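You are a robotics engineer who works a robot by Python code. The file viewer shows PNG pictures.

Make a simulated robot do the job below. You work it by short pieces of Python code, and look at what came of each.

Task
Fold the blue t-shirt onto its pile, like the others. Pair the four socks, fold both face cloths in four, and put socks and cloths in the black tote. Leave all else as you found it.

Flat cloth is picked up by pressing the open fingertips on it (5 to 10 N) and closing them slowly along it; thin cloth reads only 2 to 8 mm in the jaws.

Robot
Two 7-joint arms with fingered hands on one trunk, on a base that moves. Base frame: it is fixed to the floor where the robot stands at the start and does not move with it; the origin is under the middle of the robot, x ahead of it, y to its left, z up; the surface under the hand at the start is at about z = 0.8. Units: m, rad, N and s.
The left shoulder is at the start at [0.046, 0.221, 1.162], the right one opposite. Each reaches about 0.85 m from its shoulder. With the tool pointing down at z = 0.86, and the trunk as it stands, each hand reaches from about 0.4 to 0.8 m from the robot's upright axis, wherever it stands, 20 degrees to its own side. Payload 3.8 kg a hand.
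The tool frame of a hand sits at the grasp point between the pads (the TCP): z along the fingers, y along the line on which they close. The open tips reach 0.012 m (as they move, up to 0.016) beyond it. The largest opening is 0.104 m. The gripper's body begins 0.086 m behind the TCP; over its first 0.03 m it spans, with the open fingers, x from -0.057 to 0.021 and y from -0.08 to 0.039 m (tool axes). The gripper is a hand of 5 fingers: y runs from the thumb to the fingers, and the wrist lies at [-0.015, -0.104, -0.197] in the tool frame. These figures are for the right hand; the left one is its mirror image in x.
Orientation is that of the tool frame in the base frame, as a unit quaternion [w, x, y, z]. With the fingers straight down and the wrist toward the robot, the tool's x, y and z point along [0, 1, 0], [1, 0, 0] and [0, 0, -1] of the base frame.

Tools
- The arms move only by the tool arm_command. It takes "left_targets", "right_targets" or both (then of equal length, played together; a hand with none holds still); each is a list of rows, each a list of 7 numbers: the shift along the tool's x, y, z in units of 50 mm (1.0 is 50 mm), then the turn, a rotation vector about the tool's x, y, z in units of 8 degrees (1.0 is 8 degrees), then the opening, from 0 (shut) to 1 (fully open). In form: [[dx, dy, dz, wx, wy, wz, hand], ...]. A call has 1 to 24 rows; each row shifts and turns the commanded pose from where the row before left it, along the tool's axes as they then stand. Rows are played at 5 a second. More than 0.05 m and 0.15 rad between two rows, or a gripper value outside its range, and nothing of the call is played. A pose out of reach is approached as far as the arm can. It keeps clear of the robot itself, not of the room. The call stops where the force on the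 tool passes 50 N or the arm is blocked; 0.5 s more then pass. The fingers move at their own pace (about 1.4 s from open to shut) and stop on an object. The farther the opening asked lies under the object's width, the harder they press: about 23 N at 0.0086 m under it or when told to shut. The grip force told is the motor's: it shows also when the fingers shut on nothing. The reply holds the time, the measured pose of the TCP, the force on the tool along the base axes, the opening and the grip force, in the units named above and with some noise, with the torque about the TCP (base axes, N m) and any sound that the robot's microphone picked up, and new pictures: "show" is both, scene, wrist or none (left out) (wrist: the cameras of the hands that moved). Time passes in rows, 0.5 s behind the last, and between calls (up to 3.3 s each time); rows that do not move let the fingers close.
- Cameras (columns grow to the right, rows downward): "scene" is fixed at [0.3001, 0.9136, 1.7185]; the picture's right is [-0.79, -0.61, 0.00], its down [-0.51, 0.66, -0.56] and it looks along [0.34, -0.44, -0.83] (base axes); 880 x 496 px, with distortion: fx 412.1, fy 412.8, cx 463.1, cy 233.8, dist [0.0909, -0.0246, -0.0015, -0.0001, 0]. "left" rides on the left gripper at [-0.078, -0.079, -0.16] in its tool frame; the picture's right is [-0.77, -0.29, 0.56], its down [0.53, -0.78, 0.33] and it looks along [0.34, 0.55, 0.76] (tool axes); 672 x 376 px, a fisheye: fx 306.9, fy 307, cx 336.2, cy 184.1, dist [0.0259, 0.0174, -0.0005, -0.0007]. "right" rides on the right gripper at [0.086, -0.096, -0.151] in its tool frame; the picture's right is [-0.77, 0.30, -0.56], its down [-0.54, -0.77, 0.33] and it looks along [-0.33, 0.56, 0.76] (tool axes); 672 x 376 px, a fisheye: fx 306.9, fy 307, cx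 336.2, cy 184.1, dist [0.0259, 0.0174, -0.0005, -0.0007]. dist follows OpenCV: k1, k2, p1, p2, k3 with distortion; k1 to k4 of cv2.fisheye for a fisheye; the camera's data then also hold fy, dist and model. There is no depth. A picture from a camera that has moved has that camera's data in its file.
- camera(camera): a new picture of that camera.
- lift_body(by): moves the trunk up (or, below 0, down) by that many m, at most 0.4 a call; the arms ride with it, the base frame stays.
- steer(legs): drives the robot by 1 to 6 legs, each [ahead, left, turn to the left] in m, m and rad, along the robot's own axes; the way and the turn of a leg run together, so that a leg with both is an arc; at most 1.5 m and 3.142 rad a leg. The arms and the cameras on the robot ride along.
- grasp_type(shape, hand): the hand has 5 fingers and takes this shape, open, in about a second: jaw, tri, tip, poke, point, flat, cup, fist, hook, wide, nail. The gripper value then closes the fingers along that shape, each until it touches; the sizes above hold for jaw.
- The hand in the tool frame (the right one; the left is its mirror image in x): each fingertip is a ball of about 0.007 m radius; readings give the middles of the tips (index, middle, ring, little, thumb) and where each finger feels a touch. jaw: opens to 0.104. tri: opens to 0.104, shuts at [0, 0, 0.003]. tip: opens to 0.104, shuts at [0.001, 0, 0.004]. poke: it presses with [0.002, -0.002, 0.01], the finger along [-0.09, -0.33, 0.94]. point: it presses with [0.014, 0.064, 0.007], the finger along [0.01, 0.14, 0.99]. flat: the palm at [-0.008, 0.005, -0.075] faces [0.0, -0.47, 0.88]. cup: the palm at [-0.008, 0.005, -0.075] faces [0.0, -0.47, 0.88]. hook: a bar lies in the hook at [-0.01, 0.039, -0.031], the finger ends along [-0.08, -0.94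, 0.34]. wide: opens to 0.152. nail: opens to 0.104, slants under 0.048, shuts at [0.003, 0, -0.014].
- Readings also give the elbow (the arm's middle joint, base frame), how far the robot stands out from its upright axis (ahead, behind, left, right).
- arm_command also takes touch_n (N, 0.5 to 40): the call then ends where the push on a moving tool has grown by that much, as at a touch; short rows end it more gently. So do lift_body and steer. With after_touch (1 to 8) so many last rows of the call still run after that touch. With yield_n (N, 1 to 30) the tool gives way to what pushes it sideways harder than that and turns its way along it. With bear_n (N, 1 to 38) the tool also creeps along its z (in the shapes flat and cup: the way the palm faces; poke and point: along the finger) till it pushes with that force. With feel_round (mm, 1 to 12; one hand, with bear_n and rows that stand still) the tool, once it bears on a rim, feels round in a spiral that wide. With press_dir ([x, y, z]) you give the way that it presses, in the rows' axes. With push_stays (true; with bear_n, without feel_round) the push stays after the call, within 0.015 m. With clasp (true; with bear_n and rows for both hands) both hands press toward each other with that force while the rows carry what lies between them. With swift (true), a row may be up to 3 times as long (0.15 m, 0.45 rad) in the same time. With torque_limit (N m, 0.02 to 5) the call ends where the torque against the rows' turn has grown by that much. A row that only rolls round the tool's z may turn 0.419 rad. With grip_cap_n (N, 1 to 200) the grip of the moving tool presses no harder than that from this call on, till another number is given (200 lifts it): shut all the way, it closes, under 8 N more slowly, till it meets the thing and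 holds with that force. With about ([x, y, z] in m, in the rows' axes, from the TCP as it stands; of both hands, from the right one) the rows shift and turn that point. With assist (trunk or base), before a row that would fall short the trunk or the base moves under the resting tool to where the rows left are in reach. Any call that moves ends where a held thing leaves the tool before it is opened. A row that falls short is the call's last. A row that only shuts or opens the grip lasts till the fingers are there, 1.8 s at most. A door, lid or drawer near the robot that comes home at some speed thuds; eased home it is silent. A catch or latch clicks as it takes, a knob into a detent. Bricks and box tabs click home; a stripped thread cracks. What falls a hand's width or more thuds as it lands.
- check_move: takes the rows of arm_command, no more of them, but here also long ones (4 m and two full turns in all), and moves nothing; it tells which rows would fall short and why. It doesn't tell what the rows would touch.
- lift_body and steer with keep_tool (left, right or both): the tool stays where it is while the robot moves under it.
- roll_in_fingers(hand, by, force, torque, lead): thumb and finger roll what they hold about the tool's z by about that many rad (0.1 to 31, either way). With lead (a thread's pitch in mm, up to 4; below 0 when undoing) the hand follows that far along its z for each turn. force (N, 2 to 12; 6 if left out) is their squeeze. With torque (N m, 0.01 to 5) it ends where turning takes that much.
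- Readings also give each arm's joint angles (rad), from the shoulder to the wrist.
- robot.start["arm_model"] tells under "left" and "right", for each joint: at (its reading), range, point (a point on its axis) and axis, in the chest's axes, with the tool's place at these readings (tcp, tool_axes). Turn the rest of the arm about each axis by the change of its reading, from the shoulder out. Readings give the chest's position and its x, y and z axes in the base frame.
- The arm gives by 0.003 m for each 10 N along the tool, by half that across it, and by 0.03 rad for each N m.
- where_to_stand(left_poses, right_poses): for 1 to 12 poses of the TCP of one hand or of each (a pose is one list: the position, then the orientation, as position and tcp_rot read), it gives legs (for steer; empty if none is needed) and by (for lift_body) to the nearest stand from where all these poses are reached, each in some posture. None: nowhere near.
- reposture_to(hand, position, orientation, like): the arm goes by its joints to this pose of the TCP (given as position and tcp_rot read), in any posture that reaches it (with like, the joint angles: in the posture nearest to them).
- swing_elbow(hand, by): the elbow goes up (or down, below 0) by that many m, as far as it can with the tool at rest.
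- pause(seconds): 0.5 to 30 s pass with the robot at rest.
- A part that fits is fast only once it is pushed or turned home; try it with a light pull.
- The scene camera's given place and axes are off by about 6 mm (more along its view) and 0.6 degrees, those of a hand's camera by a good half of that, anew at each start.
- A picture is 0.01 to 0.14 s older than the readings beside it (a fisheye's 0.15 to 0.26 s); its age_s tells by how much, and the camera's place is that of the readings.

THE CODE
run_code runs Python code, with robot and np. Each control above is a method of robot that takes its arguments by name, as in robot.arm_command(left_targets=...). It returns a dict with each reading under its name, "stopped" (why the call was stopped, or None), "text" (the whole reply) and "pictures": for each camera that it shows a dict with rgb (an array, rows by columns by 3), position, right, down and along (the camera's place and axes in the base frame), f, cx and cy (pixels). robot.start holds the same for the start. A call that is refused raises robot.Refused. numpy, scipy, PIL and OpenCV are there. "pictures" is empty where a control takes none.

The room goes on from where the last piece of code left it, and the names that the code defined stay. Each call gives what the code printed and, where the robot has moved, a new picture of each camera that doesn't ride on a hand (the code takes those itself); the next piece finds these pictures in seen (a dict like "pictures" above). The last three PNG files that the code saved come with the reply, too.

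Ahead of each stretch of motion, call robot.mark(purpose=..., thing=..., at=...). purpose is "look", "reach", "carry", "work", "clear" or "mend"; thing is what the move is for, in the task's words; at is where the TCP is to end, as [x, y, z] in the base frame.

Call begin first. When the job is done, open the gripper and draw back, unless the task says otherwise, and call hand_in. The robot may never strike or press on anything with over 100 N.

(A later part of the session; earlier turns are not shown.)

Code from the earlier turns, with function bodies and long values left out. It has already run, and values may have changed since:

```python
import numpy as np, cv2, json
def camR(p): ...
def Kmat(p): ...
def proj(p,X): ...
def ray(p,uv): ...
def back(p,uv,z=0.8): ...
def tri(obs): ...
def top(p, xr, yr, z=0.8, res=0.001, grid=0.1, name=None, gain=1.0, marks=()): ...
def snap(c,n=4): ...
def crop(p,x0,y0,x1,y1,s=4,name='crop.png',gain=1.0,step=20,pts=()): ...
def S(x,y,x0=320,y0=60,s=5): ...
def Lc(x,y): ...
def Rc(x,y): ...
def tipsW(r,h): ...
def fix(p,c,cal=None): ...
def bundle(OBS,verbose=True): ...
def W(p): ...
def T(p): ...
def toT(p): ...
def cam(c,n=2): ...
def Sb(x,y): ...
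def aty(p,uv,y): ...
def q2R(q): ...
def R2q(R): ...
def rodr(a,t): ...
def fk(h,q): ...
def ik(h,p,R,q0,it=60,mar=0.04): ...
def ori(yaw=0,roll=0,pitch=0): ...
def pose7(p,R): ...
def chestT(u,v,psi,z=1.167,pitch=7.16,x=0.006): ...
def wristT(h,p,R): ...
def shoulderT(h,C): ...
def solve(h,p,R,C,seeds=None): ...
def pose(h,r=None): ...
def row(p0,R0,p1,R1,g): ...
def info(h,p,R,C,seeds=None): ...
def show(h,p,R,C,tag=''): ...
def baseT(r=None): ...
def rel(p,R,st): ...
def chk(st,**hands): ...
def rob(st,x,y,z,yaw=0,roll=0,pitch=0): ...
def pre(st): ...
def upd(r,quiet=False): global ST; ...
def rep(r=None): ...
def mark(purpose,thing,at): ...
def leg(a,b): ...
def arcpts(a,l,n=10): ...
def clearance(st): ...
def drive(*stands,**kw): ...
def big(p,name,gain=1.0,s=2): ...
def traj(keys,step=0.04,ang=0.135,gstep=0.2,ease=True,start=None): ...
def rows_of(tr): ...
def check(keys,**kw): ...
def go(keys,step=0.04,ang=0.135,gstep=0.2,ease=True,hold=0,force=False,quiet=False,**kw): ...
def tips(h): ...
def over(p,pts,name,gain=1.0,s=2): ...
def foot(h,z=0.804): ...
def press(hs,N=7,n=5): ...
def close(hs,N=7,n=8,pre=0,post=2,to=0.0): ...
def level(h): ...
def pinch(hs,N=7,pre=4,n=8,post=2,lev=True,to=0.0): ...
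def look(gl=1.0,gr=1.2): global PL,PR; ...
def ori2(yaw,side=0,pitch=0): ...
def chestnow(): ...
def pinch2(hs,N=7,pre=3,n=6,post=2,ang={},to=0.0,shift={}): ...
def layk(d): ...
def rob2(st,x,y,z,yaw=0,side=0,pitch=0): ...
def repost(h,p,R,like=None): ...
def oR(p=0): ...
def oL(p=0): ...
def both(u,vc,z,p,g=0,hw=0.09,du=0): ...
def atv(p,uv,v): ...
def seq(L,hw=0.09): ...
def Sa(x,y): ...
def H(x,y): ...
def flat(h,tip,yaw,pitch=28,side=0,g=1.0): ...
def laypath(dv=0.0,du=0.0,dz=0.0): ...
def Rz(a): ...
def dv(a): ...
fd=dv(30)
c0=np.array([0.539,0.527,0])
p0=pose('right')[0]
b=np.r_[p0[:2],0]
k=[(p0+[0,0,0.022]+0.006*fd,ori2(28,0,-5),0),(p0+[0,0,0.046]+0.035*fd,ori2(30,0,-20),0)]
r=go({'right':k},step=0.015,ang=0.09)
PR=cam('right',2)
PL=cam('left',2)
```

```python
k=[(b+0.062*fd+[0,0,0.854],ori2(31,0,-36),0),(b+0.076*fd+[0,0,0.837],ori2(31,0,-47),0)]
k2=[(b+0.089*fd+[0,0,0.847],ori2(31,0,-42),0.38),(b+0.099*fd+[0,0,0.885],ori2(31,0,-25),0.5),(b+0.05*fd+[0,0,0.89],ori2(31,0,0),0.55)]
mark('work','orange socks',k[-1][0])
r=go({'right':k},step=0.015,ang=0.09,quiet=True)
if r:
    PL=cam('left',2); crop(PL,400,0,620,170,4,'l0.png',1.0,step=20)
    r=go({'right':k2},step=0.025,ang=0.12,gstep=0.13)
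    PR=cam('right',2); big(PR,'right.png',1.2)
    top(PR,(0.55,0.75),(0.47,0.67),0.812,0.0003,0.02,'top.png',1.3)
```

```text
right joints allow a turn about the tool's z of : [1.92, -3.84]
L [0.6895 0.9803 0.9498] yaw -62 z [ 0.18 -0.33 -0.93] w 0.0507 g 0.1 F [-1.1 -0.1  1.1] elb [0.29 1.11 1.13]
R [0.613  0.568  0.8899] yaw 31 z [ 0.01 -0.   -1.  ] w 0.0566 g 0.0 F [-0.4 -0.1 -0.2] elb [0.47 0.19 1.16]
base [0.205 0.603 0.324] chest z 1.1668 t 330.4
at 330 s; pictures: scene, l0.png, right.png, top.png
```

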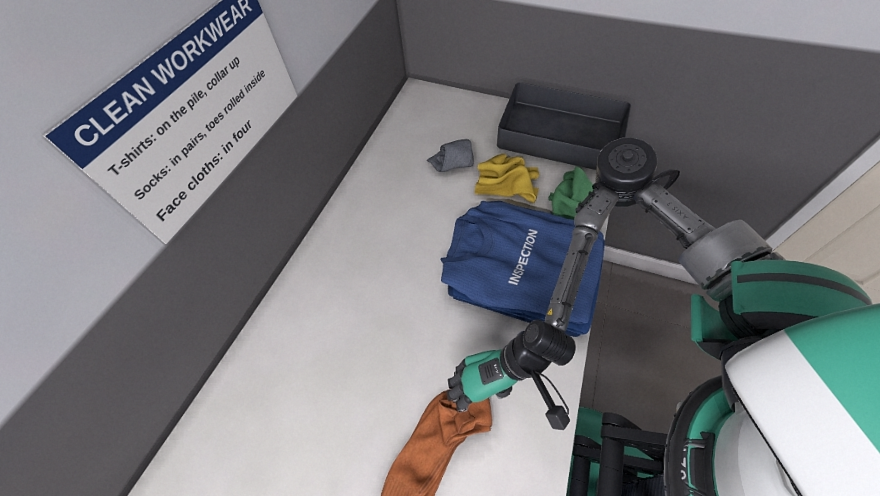

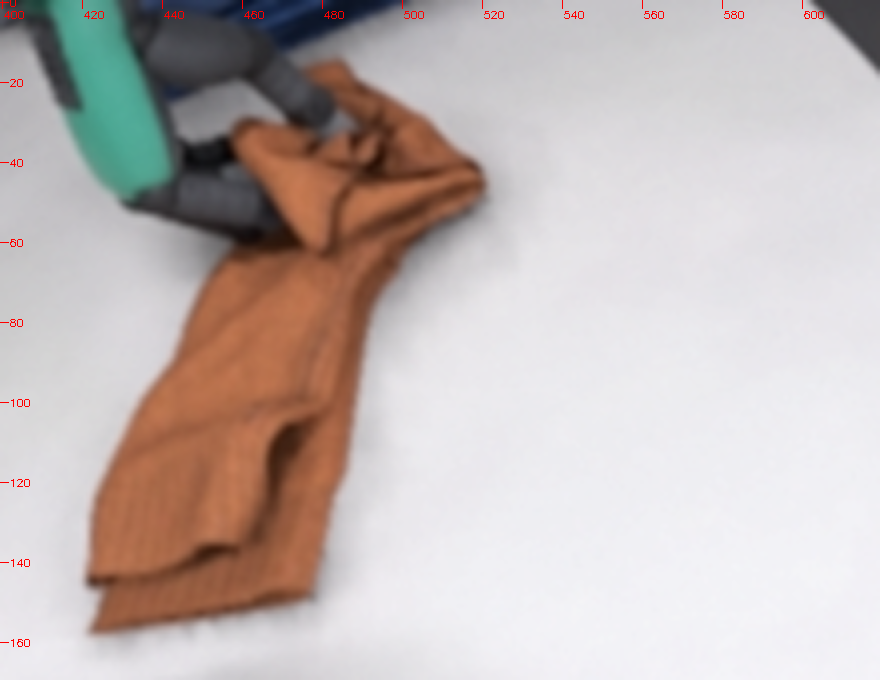

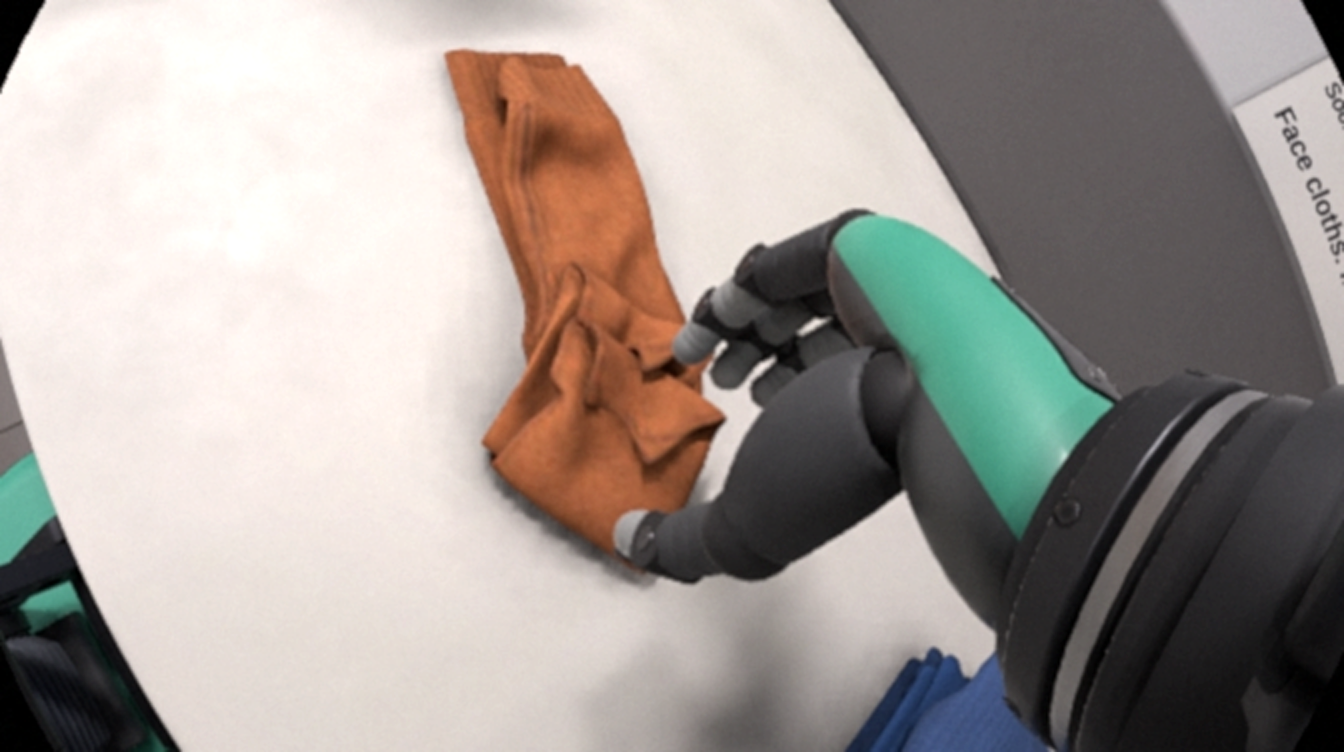

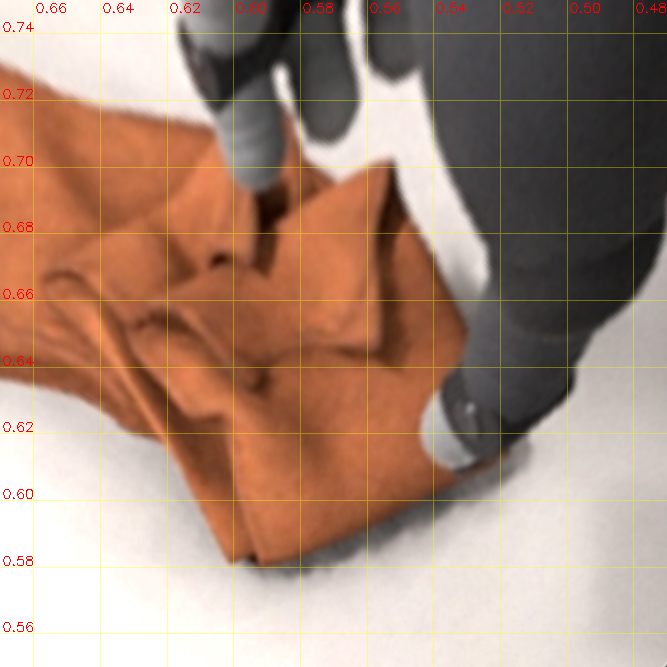

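```python
k=[((0.596,0.564,0.86),ori2(26,0,10),0.48),((0.598,0.565,0.829),ori2(25,0,12),0.46)]
mark('work','orange socks',k[-1][0])
r=go({'right':k},step=0.025,quiet=True)
if r:
    r=pinch2(['right'],N=6,pre=4,n=6,post=3,shift={'right':0.02*dv(27)})
    p0=pose('right')[0]
    k=[(p0+[0.004,0.004,0.03],ori2(33,0,5),0),((0.652,0.607,0.883),ori2(52,0,-15),0)]
    r=go({'right':k},step=0.018,ang=0.12)
    PR=cam('right',2); big(PR,'right.png',1.3)
    PL=cam('left',2); crop(PL,400,0,620,170,4,'l.png',1.0,step=20)
```

```text
left_mean force : [-0.86, -0.32, 1.12]
   right_mean force : [0.37, 0.32, 5.68]
   right joints allow a turn about the tool's z of : [1.745, -1.047]
L [0.6892 0.9802 0.9499] yaw -62 z [ 0.18 -0.33 -0.93] w 0.0507 g 0.1 F [-1.   0.1  1.2] elb [0.29 1.11 1.13]
R [0.6184 0.576  0.8192] yaw 25 z [ 0.19  0.09 -0.98] w 0.0000 g 23.3 F [0.  0.7 6.4] elb [0.47 0.19 1.1 ]
base [0.205 0.603 0.324] chest z 1.166 t 334.7
   right joints allow a turn about the tool's z of : [2.967, -2.269]
L [0.6895 0.9805 0.9495] yaw -62 z [ 0.18 -0.33 -0.93] w 0.0507 g 0.1 F [-0.9 -0.1  1.3] elb [0.29 1.11 1.13]
R [0.6515 0.6073 0.8794] yaw 52 z [-0.16 -0.2  -0.97] w 0.0000 g 23.6 F [-0.1  0.   0.2] elb [0.52 0.26 1.19]
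base [0.205 0.603 0.21 ] chest z 1.1665 t 336.6
at 337 s; pictures: scene, right.png, l.png
```

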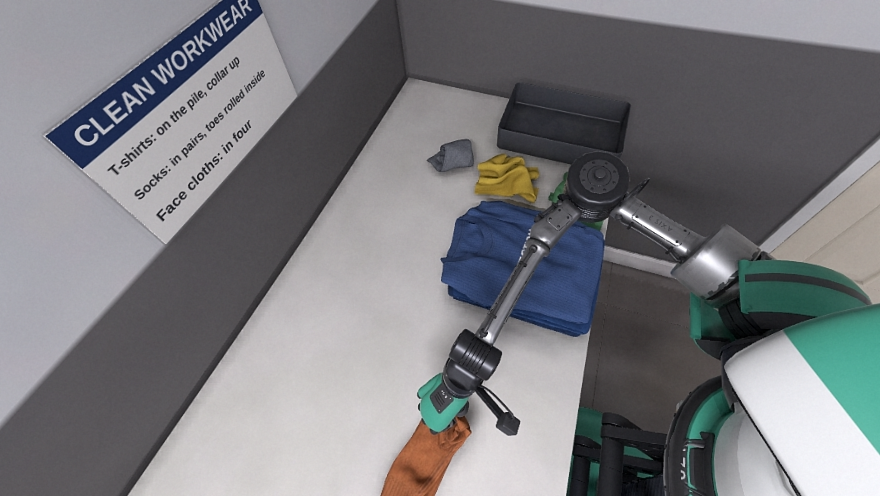

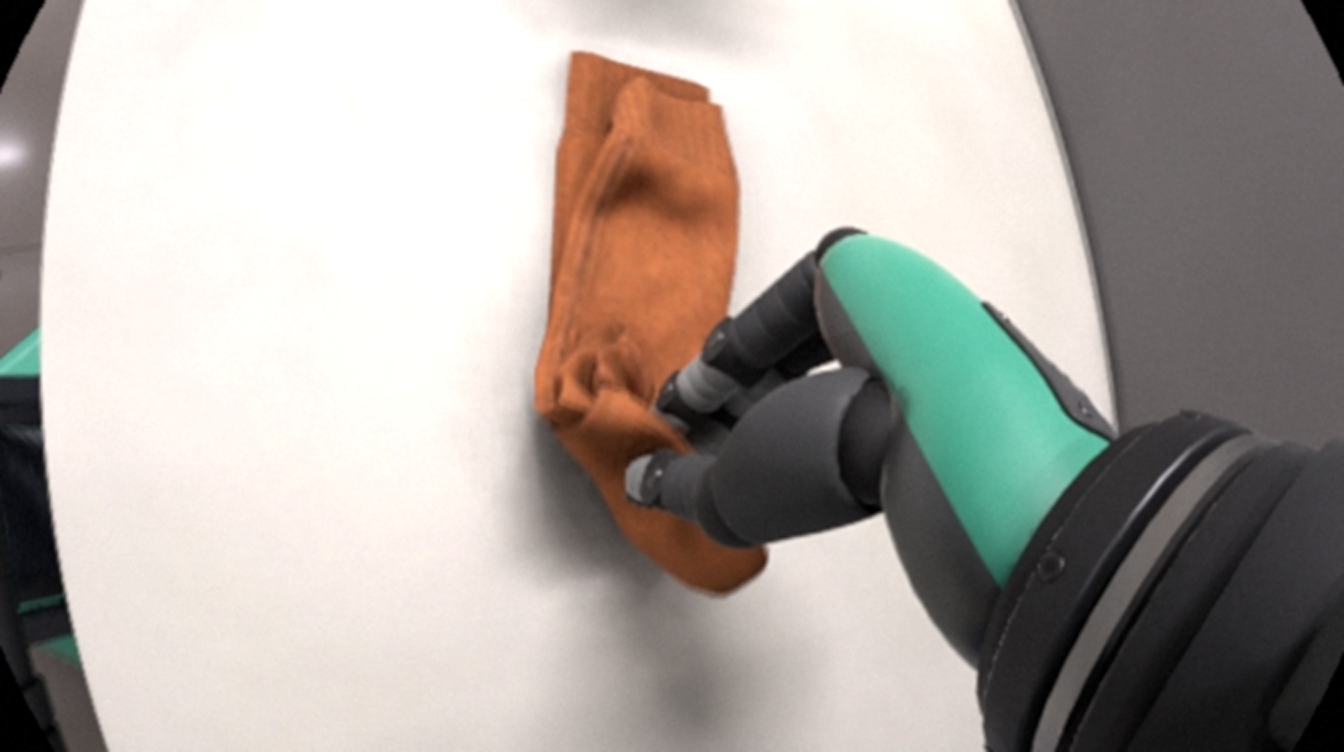

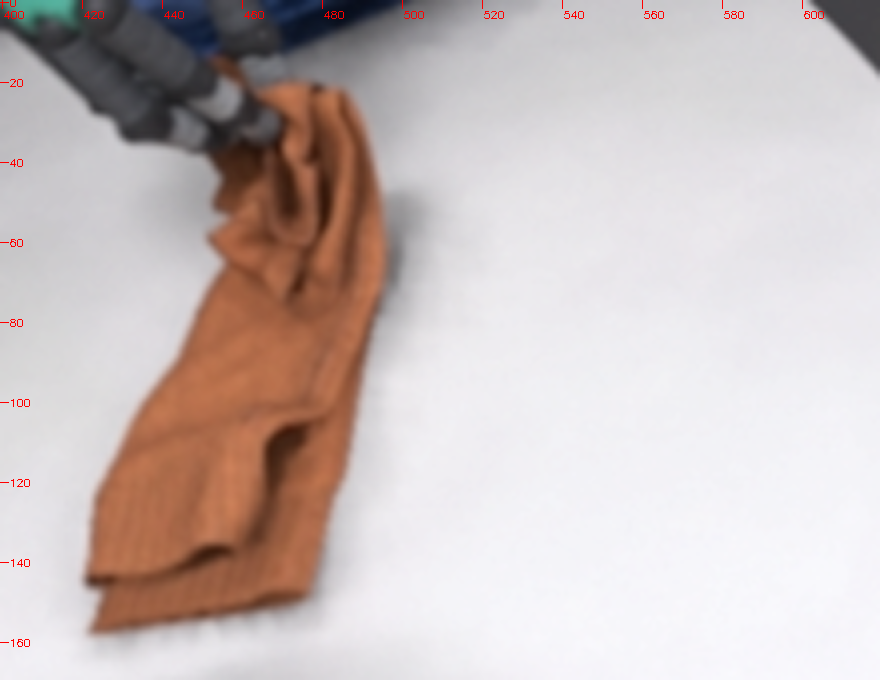

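```python
for y,s,pi in [(76,-10,-45),(74,-10,-40),(72,-12,-34),(72,-12,-28)]:
    k=[((0.668,0.648,0.873),ori2(67,s/2,pi*0.7),0),((0.676,0.672,0.845),ori2(y,s,pi),0)]
    k3=[((0.679,0.687,0.856),ori2(y,s,pi+8),0.38),((0.68,0.694,0.895),ori2(y,s/2,pi+22),0.5),((0.668,0.612,0.905),ori2(62,0,4),0.58)]
    n,t=check({'right':k+k3},step=0.018,ang=0.11); print(y,s,pi,t[:90])
    if 'every' in t: break
mark('work','orange socks',k[-1][0])
r=go({'right':k},step=0.018,ang=0.11,quiet=True)
if r:
    PL=cam('left',2); crop(PL,400,0,620,170,4,'l0.png',1.0,step=20)
    r=go({'right':k3},step=0.025,ang=0.12,gstep=0.13)
    PR=cam('right',2)
    PL=cam('left',2); crop(PL,400,0,620,170,4,'l.png',1.0,step=20)
    top(PR,(0.58,0.82),(0.53,0.82),0.818,0.0004,0.02,'top.png',1.3)
```

```text
76 -10 -45 every row is in reach
   right joints allow a turn about the tool's z of : [2.618, -2.967]
L [0.6893 0.9803 0.9497] yaw -62 z [ 0.18 -0.33 -0.93] w 0.0507 g 0.1 F [-1.3 -0.3  1.2] elb [0.29 1.11 1.13]
R [0.6678 0.6122 0.9051] yaw 62 z [ 0.04  0.07 -1.  ] w 0.0582 g 0.0 F [ 0.  -0.2 -0.3] elb [0.48 0.2  1.12]
base [0.205 0.603 0.324] chest z 1.1663 t 342.0
at 342 s; pictures: scene, l0.png, l.png, top.png
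```

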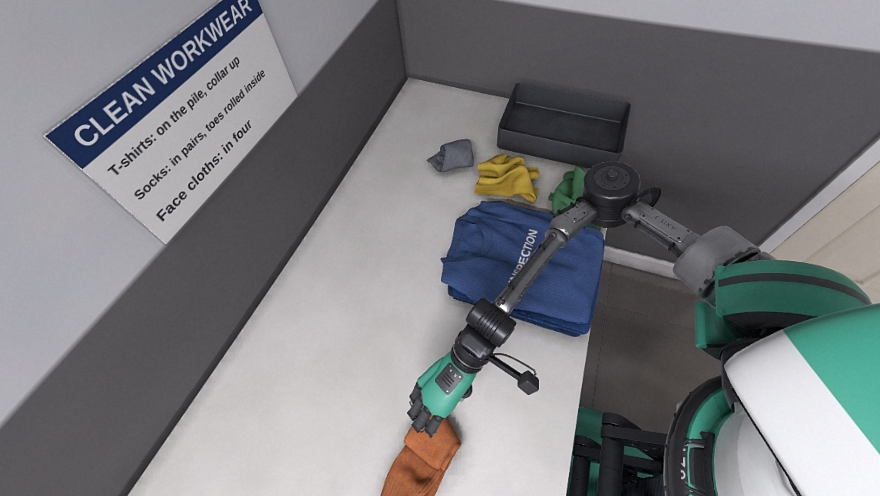

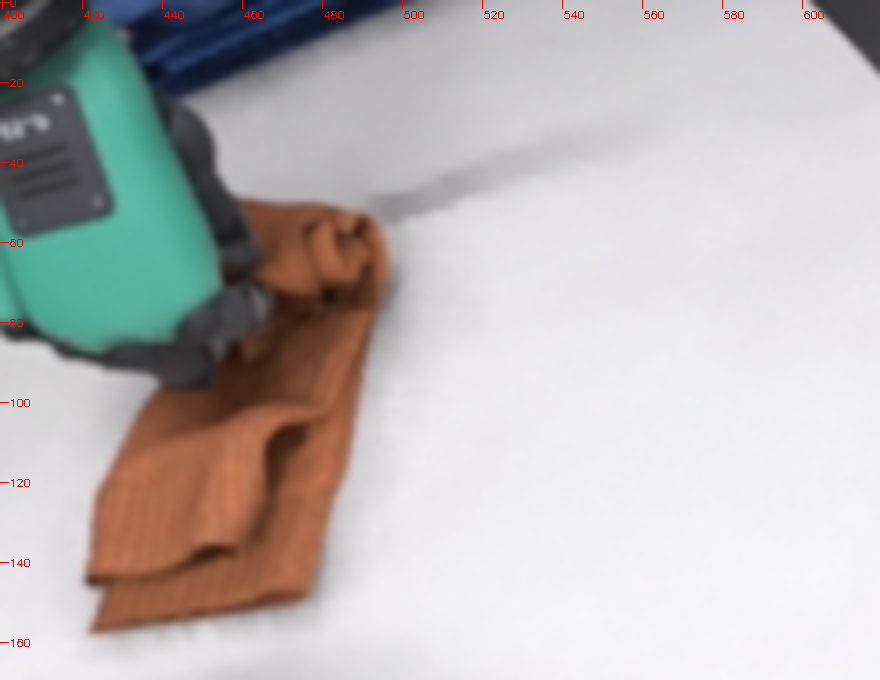

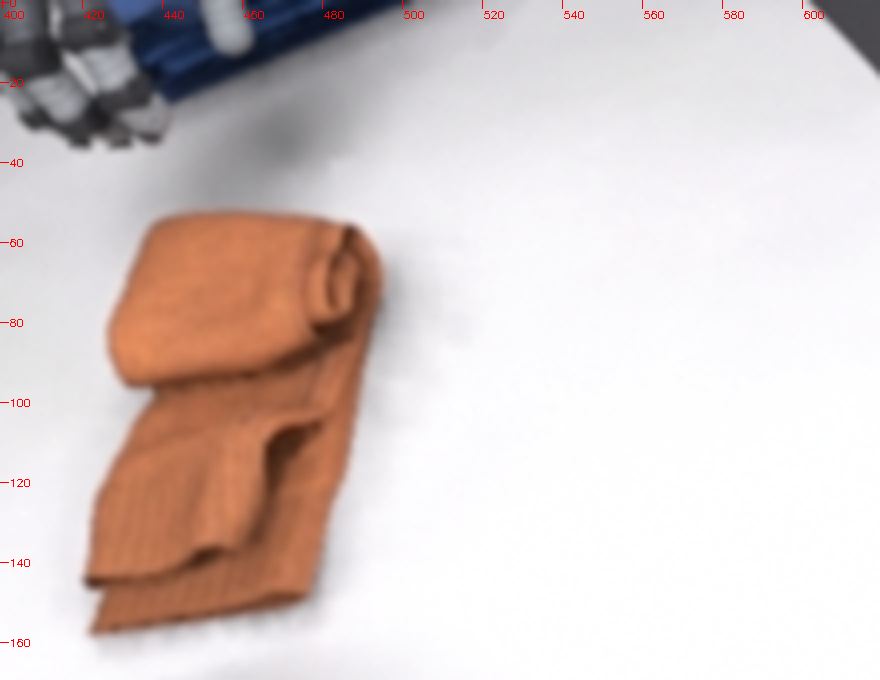

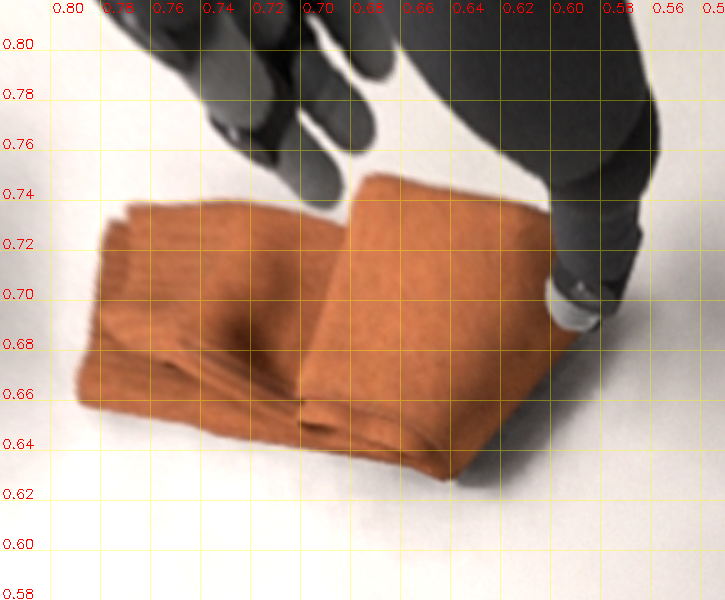

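```python
e=np.array([0.664,0.609,0]); d=dv(53); t_=dv(143)
g0=e+0.008*d+0.006*t_
kA=[(g0-0.004*d+[0,0,0.868],ori2(56,0,14),0.56),(g0+[0,0,0.833],ori2(53,0,20),0.56)]
mark('work','orange socks',kA[-1][0])
r=go({'right':kA},step=0.025,quiet=True)
if r:
    r=pinch2(['right'],N=6,pre=4,n=7,post=3)
    p0=pose('right')[0]
    k=[(p0+0.006*d+[0,0,0.028],ori2(57,0,10),0),(np.r_[(p0+0.036*dv(65))[:2],0.878],ori2(67,-5,-12),0)]
    r=go({'right':k},step=0.018,ang=0.12)
    PR=cam('right',2); big(PR,'right.png',1.3)
    PL=cam('left',2); crop(PL,400,0,620,170,4,'l.png',1.0,step=20)
```

```text
left_mean force : [-0.92, -0.54, 0.95]
   right_mean force : [0.46, -0.05, 3.74]
   right joints allow a turn about the tool's z of : [2.094, -0.349]
L [0.6889 0.9804 0.9497] yaw -62 z [ 0.18 -0.33 -0.93] w 0.0507 g 0.1 F [-1.  -0.5  0.9] elb [0.29 1.11 1.13]
R [0.6678 0.6239 0.8204] yaw 53 z [ 0.21  0.28 -0.94] w 0.0166 g 22.6 F [1.5 0.6 7.4] elb [0.44 0.19 1.04]
base [0.205 0.603 0.324] chest z 1.1664 t 348.9
   right joints allow a turn about the tool's z of : [2.618, -1.571]
L [0.6894 0.9803 0.9497] yaw -62 z [ 0.18 -0.33 -0.93] w 0.0507 g 0.1 F [-1.4 -0.4  1.1] elb [0.29 1.11 1.13]
R [0.6832 0.6564 0.8731] yaw 67 z [-0.01 -0.23 -0.97] w 0.0099 g 23.1 F [-0.4 -0.1  0.3] elb [0.54 0.3  1.14]
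base [0.205 0.603 0.21 ] chest z 1.1662 t 350.7
at 351 s; pictures: scene, right.png, l.png
```

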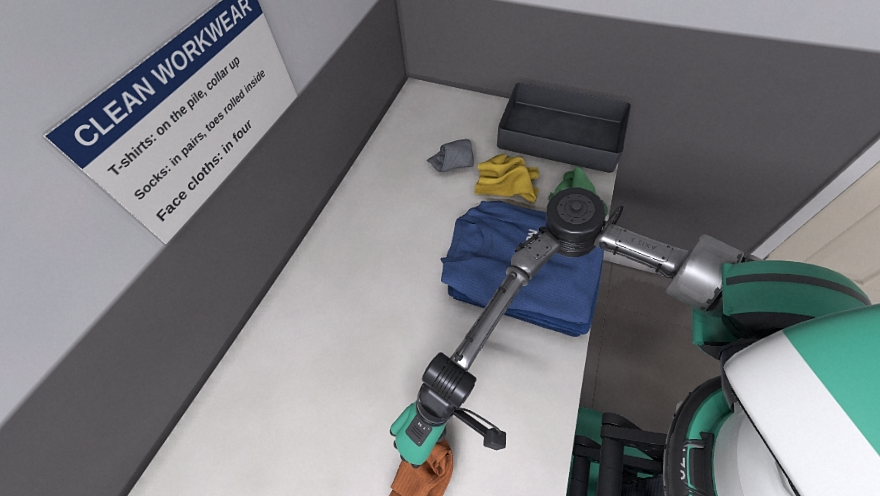

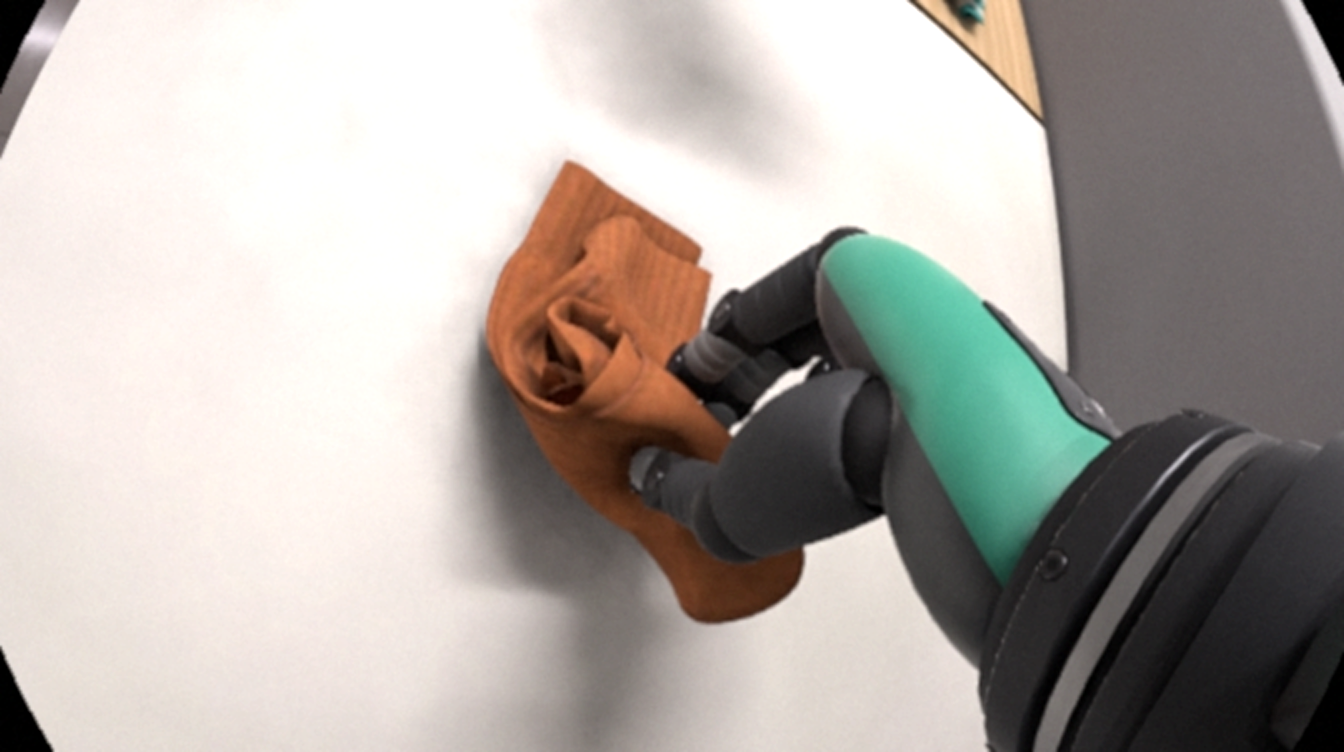

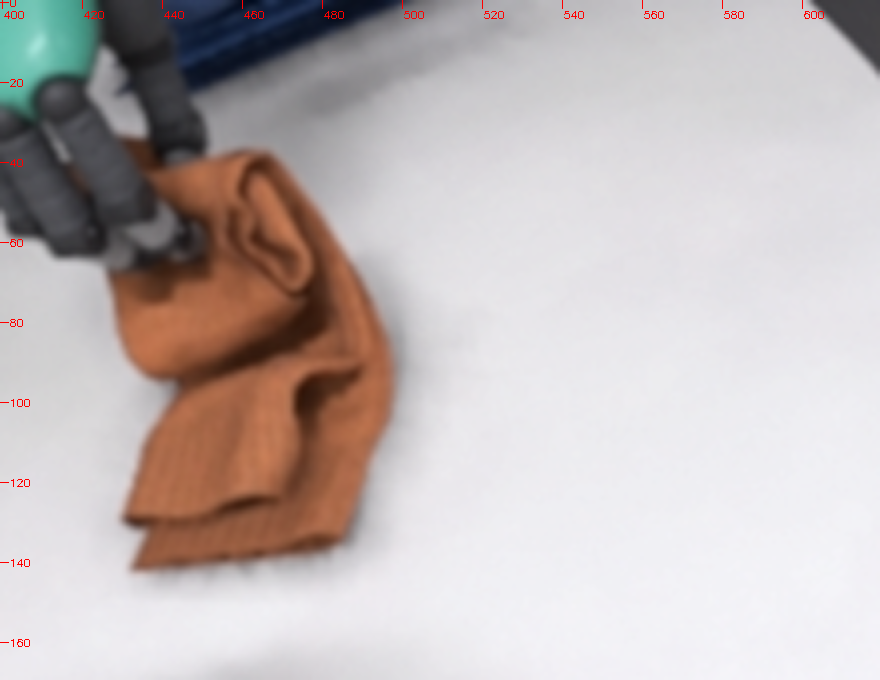

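```python
print([back(PL,uv,0.806).round(3) for uv in [(433,142),(485,136)]])
for y,s,pi in [(77,-10,-42),(76,-12,-36),(75,-12,-30),(74,-12,-24)]:
    k=[((0.686,0.699,0.868),ori2(73,-8,pi*0.75),0),((0.688,0.721,0.844),ori2(y,s,pi),0)]
    k3=[((0.690,0.737,0.855),ori2(y,s,pi+10),0.4),((0.691,0.742,0.895),ori2(y,s/2,pi+24),0.65),((0.685,0.715,0.905),ori2(y-3,0,0),0.95)]
    n,t=check({'right':k+k3},step=0.018,ang=0.11); print(y,s,pi,t[:90])
    if 'every' in t: break
mark('work','orange socks',k[-1][0])
r=go({'right':k},step=0.018,ang=0.11,quiet=True)
if r:
    r=go({'right':k3},step=0.025,ang=0.12,gstep=0.13)
    PR=cam('right',2); big(PR,'right.png',1.2)
    PL=cam('left',2); crop(PL,400,0,620,170,4,'l.png',1.0,step=20)
    top(PR,(0.58,0.82),(0.58,0.84),0.822,0.0004,0.02,'top.png',1.3)
```

```text
[array([0.727, 0.765, 0.806]), array([0.652, 0.782, 0.806])]
77 -10 -42 every row is in reach
   right joints allow a turn about the tool's z of : [2.793, -1.571]
L [0.6893 0.9804 0.9494] yaw -62 z [ 0.18 -0.33 -0.93] w 0.0507 g 0.0 F [-0.5 -0.1  0.8] elb [0.29 1.11 1.13]
R [0.6854 0.7145 0.9059] yaw 74 z [ 0.01 -0.   -1.  ] w 0.0917 g 0.0 F [ 0.  -0.2  0. ] elb [0.53 0.31 1.08]
base [0.205 0.603 0.324] chest z 1.1664 t 355.6
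at 356 s; pictures: scene, right.png, l.png, top.png
```

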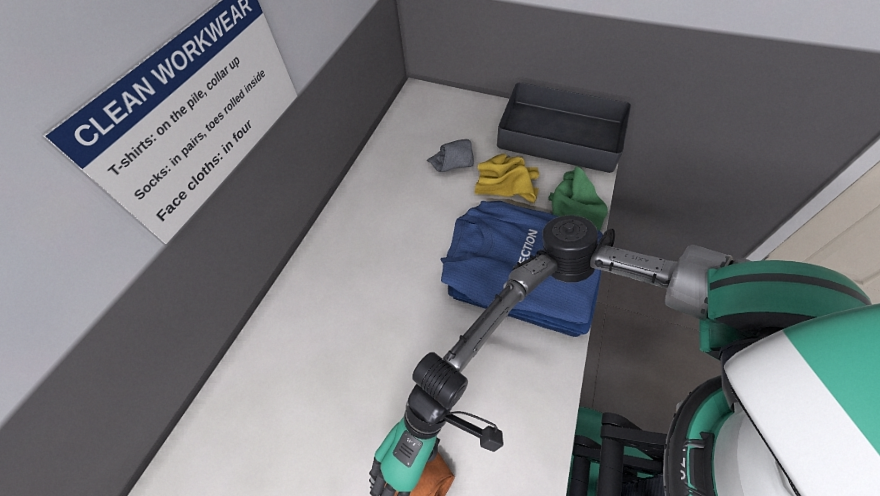

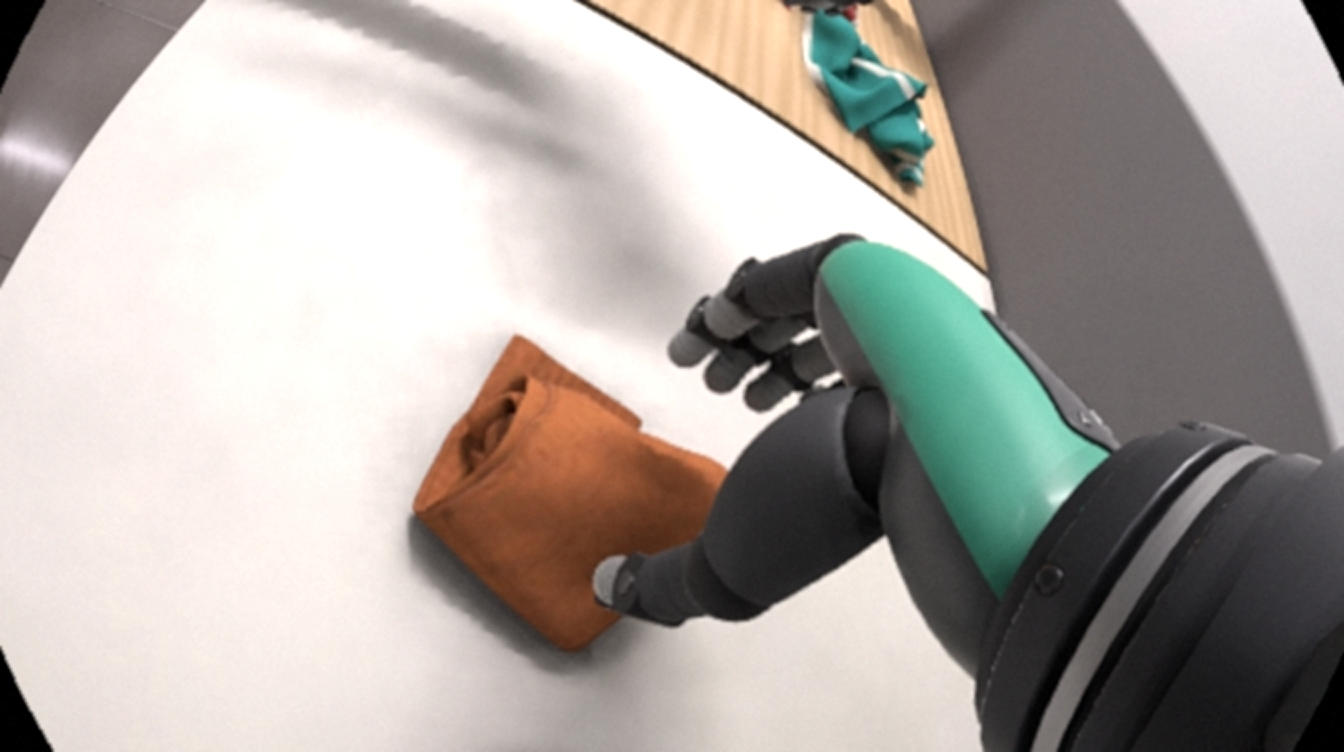

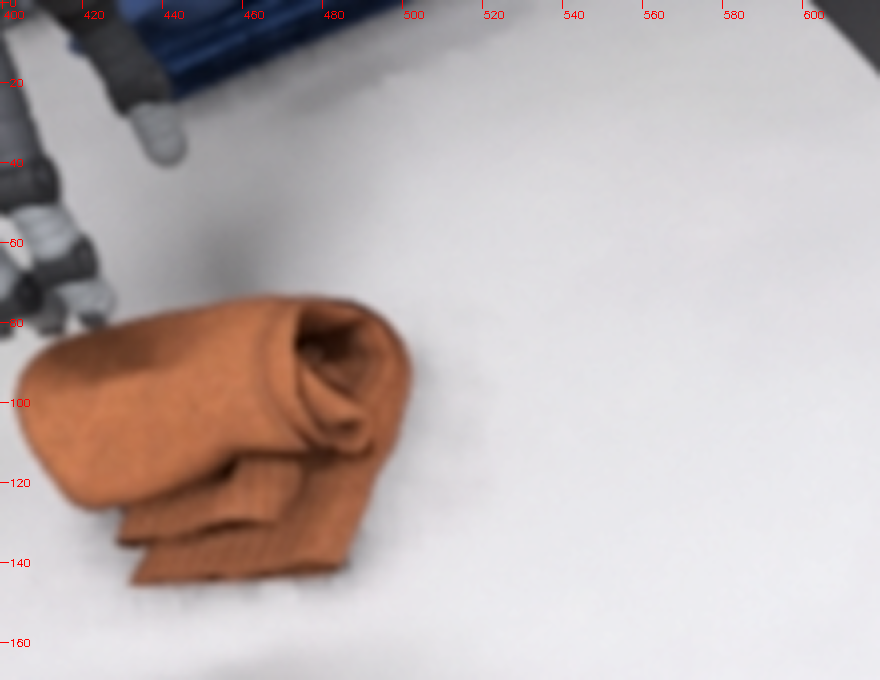

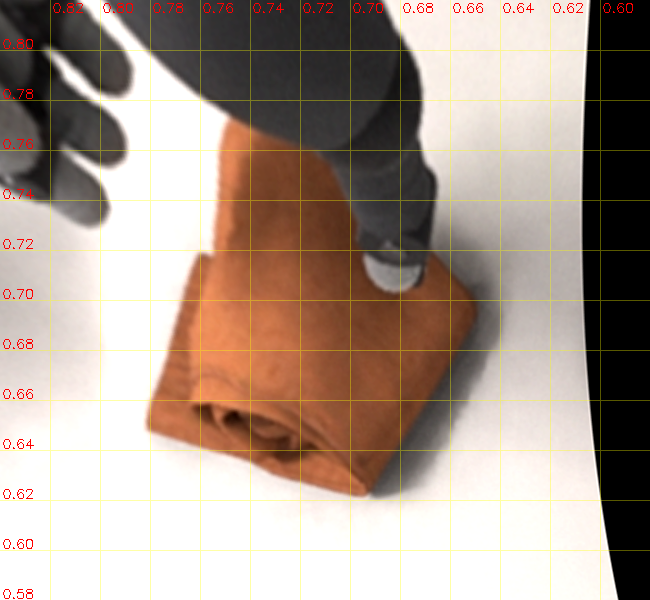

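```python
k=[((0.671,0.718,0.868),ori2(71,0,1),1.0),((0.670,0.7184,0.821),ori2(70,0,2),1.0)]
mark('reach','orange socks',k[-1][0])
r=go({'right':k},step=0.025,quiet=True)
PR=cam('right',2); big(PR,'right0.png',1.3)
print(tips('right').round(3))
r=pinch2(['right'],N=3,pre=4,n=6,post=2,to=0.36)
PR=cam('right',2); big(PR,'right.png',1.3)
PL=cam('left',2); crop(PL,400,0,620,170,4,'l.png',1.0,step=20)
```

```text
[[0.683 0.776 0.82 ]
 [0.699 0.771 0.818]
 [0.716 0.765 0.823]
 [0.728 0.756 0.84 ]
 [0.649 0.664 0.817]]
   left_mean force : [-1.02, -0.66, 1.18]
   right_mean force : [-0.03, -0.13, 2.04]
   right joints allow a turn about the tool's z of : [2.618, -1.571]
L [0.6892 0.9803 0.9497] yaw -62 z [ 0.18 -0.33 -0.93] w 0.0507 g 0.1 F [-1.2 -0.   0.8] elb [0.29 1.11 1.13]
R [0.6694 0.7193 0.8138] yaw 70 z [ 0.01  0.04 -1.  ] w 0.0301 g 5.4 F [-0.2 -0.2  0.9] elb [0.51 0.31 1.03]
base [0.205 0.603 0.324] chest z 1.1664 t 362.4
at 363 s; pictures: scene, right0.png, right.png, l.png
```

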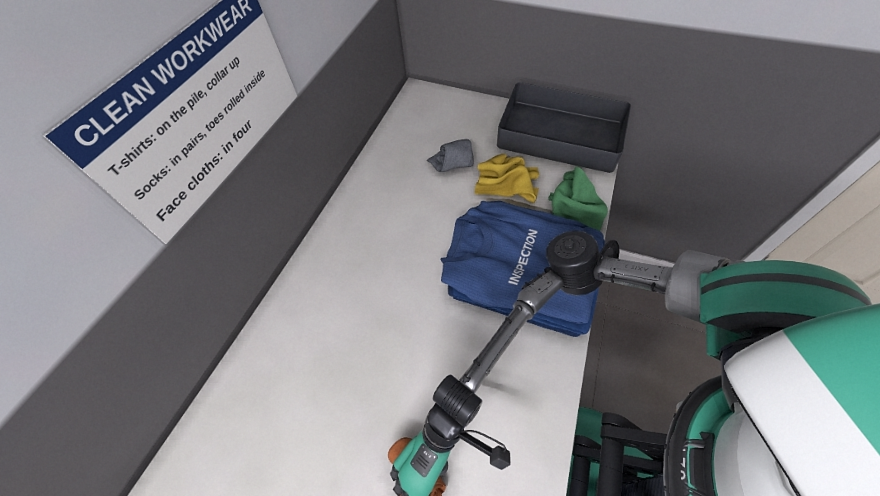

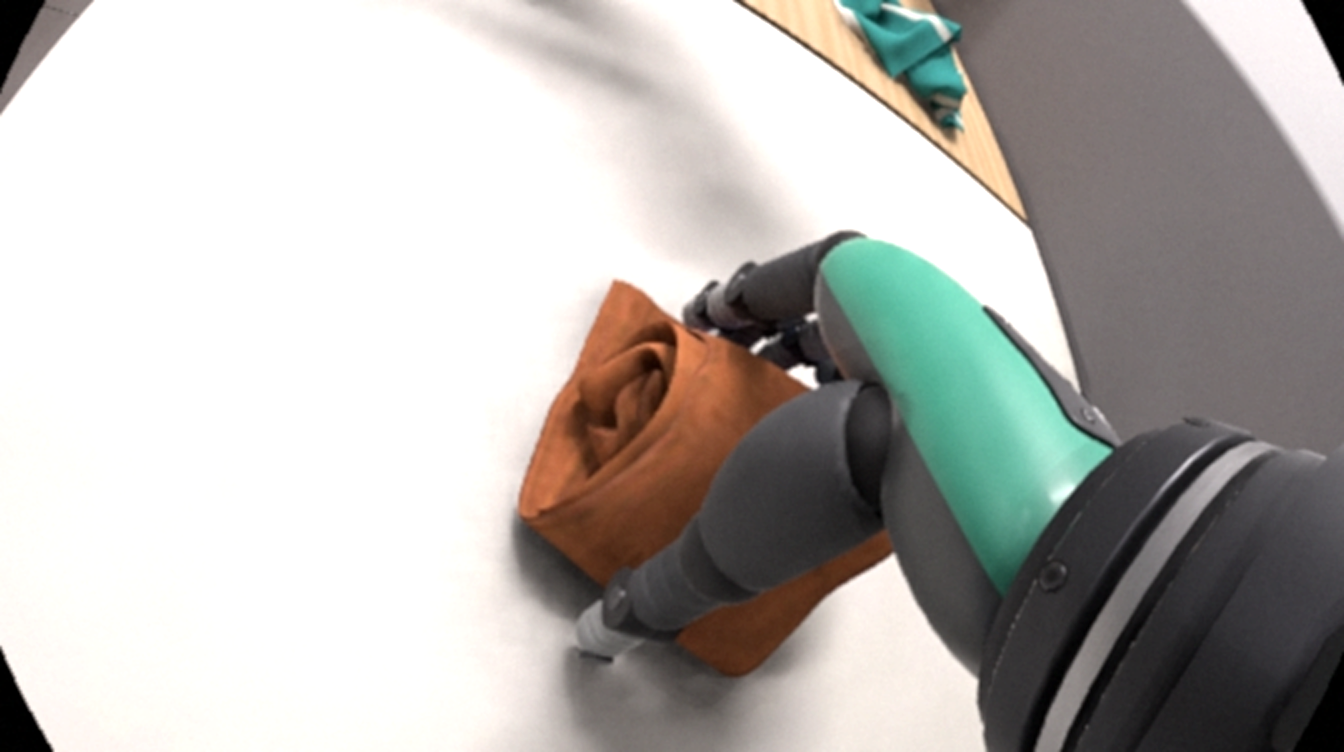

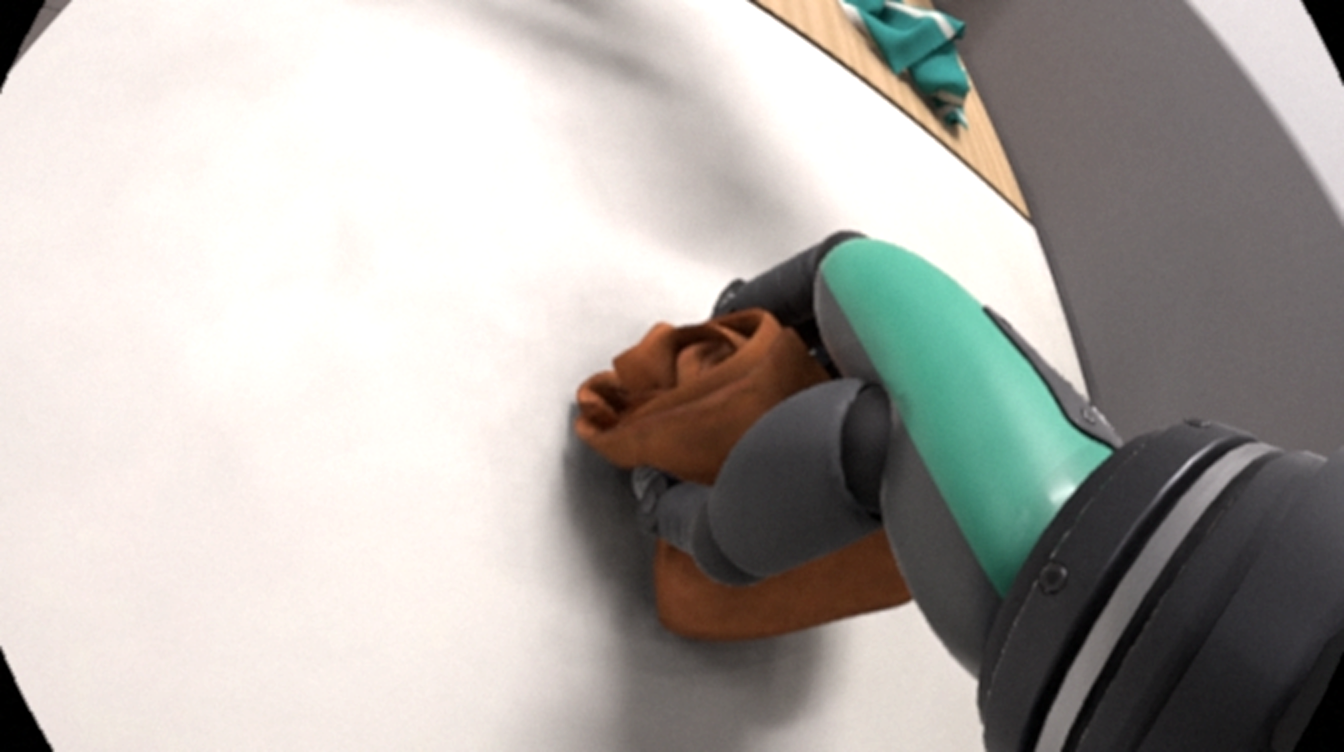

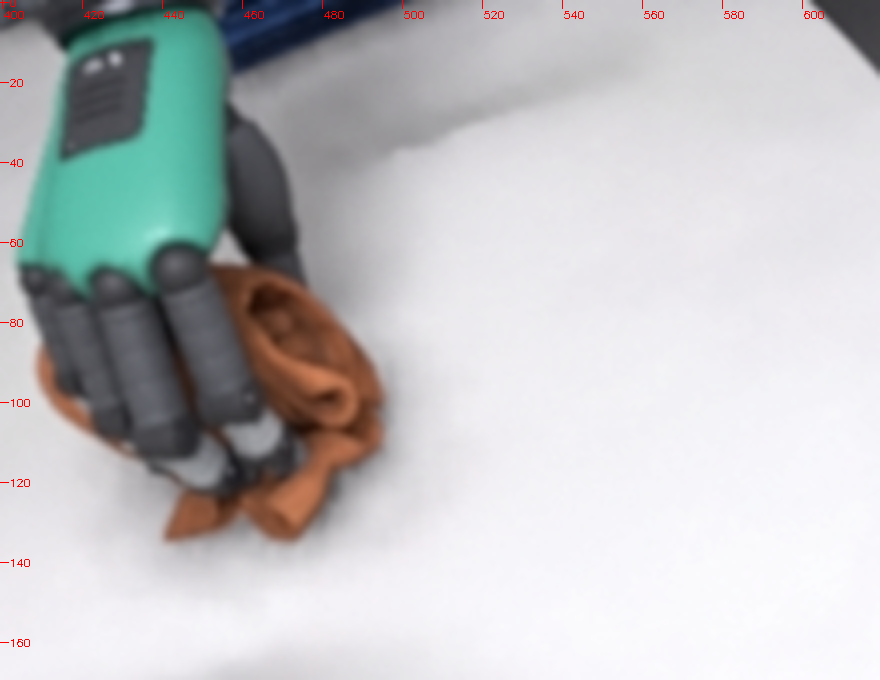

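```python
kR=[((0.67,0.719,0.875),ori2(68,0,3),0.36),((0.78,0.665,0.925),ori2(45,0,8),0.36),((0.92,0.60,0.925),ori2(20,0,18),0.36)]
kL=[((0.69,0.98,0.96),ori2(-63,0,20),0.5),((0.665,0.955,1.0),ori2(-75,0,14),0.5),((0.63,0.90,1.03),ori2(-88,0,8),0.5)]
mark('carry','orange socks',(0.90,0.12,0.83))
r=go({'right':kR,'left':kL},step=0.045)
if r:
    r=drive((0.212,0.105,0))
    PR=cam('right',2); big(PR,'right.png',1.3)
    PL=cam('left',3); big(PL,'left.png',1.1)
```

```text
left joints allow a turn about the tool's z of : [1.92, -4.014]
   right joints allow a turn about the tool's z of : [1.396, -1.047]
L [0.6296 0.9008 1.0305] yaw -88 z [ 0.   -0.14 -0.99] w 0.0507 g 0.0 F [-1.5 -0.   1. ] elb [0.33 1.1  1.12]
R [0.9189 0.5992 0.9262] yaw 20 z [ 0.29  0.1  -0.95] w 0.0240 g 0.3 F [ 0.2 -0.2 -0.7] elb [0.53 0.31 1.07]
base [0.205 0.603 0.324] chest z 1.1654 t 365.4
L [0.6413 0.3994 1.0301] yaw -88 z [ 0.   -0.14 -0.99] w 0.0507 g 0.1 F [-1.6 -0.2  0.5] elb [0.34 0.6  1.12]
R [0.9302 0.0976 0.9249] yaw 20 z [ 0.29  0.1  -0.95] w 0.0240 g 0.7 F [-0.3  0.  -0.9] elb [ 0.54 -0.19  1.07]
base [0.219 0.101 0.554] chest z 1.1657 t 383.2
at 383 s; pictures: scene, right.png, left.png
```

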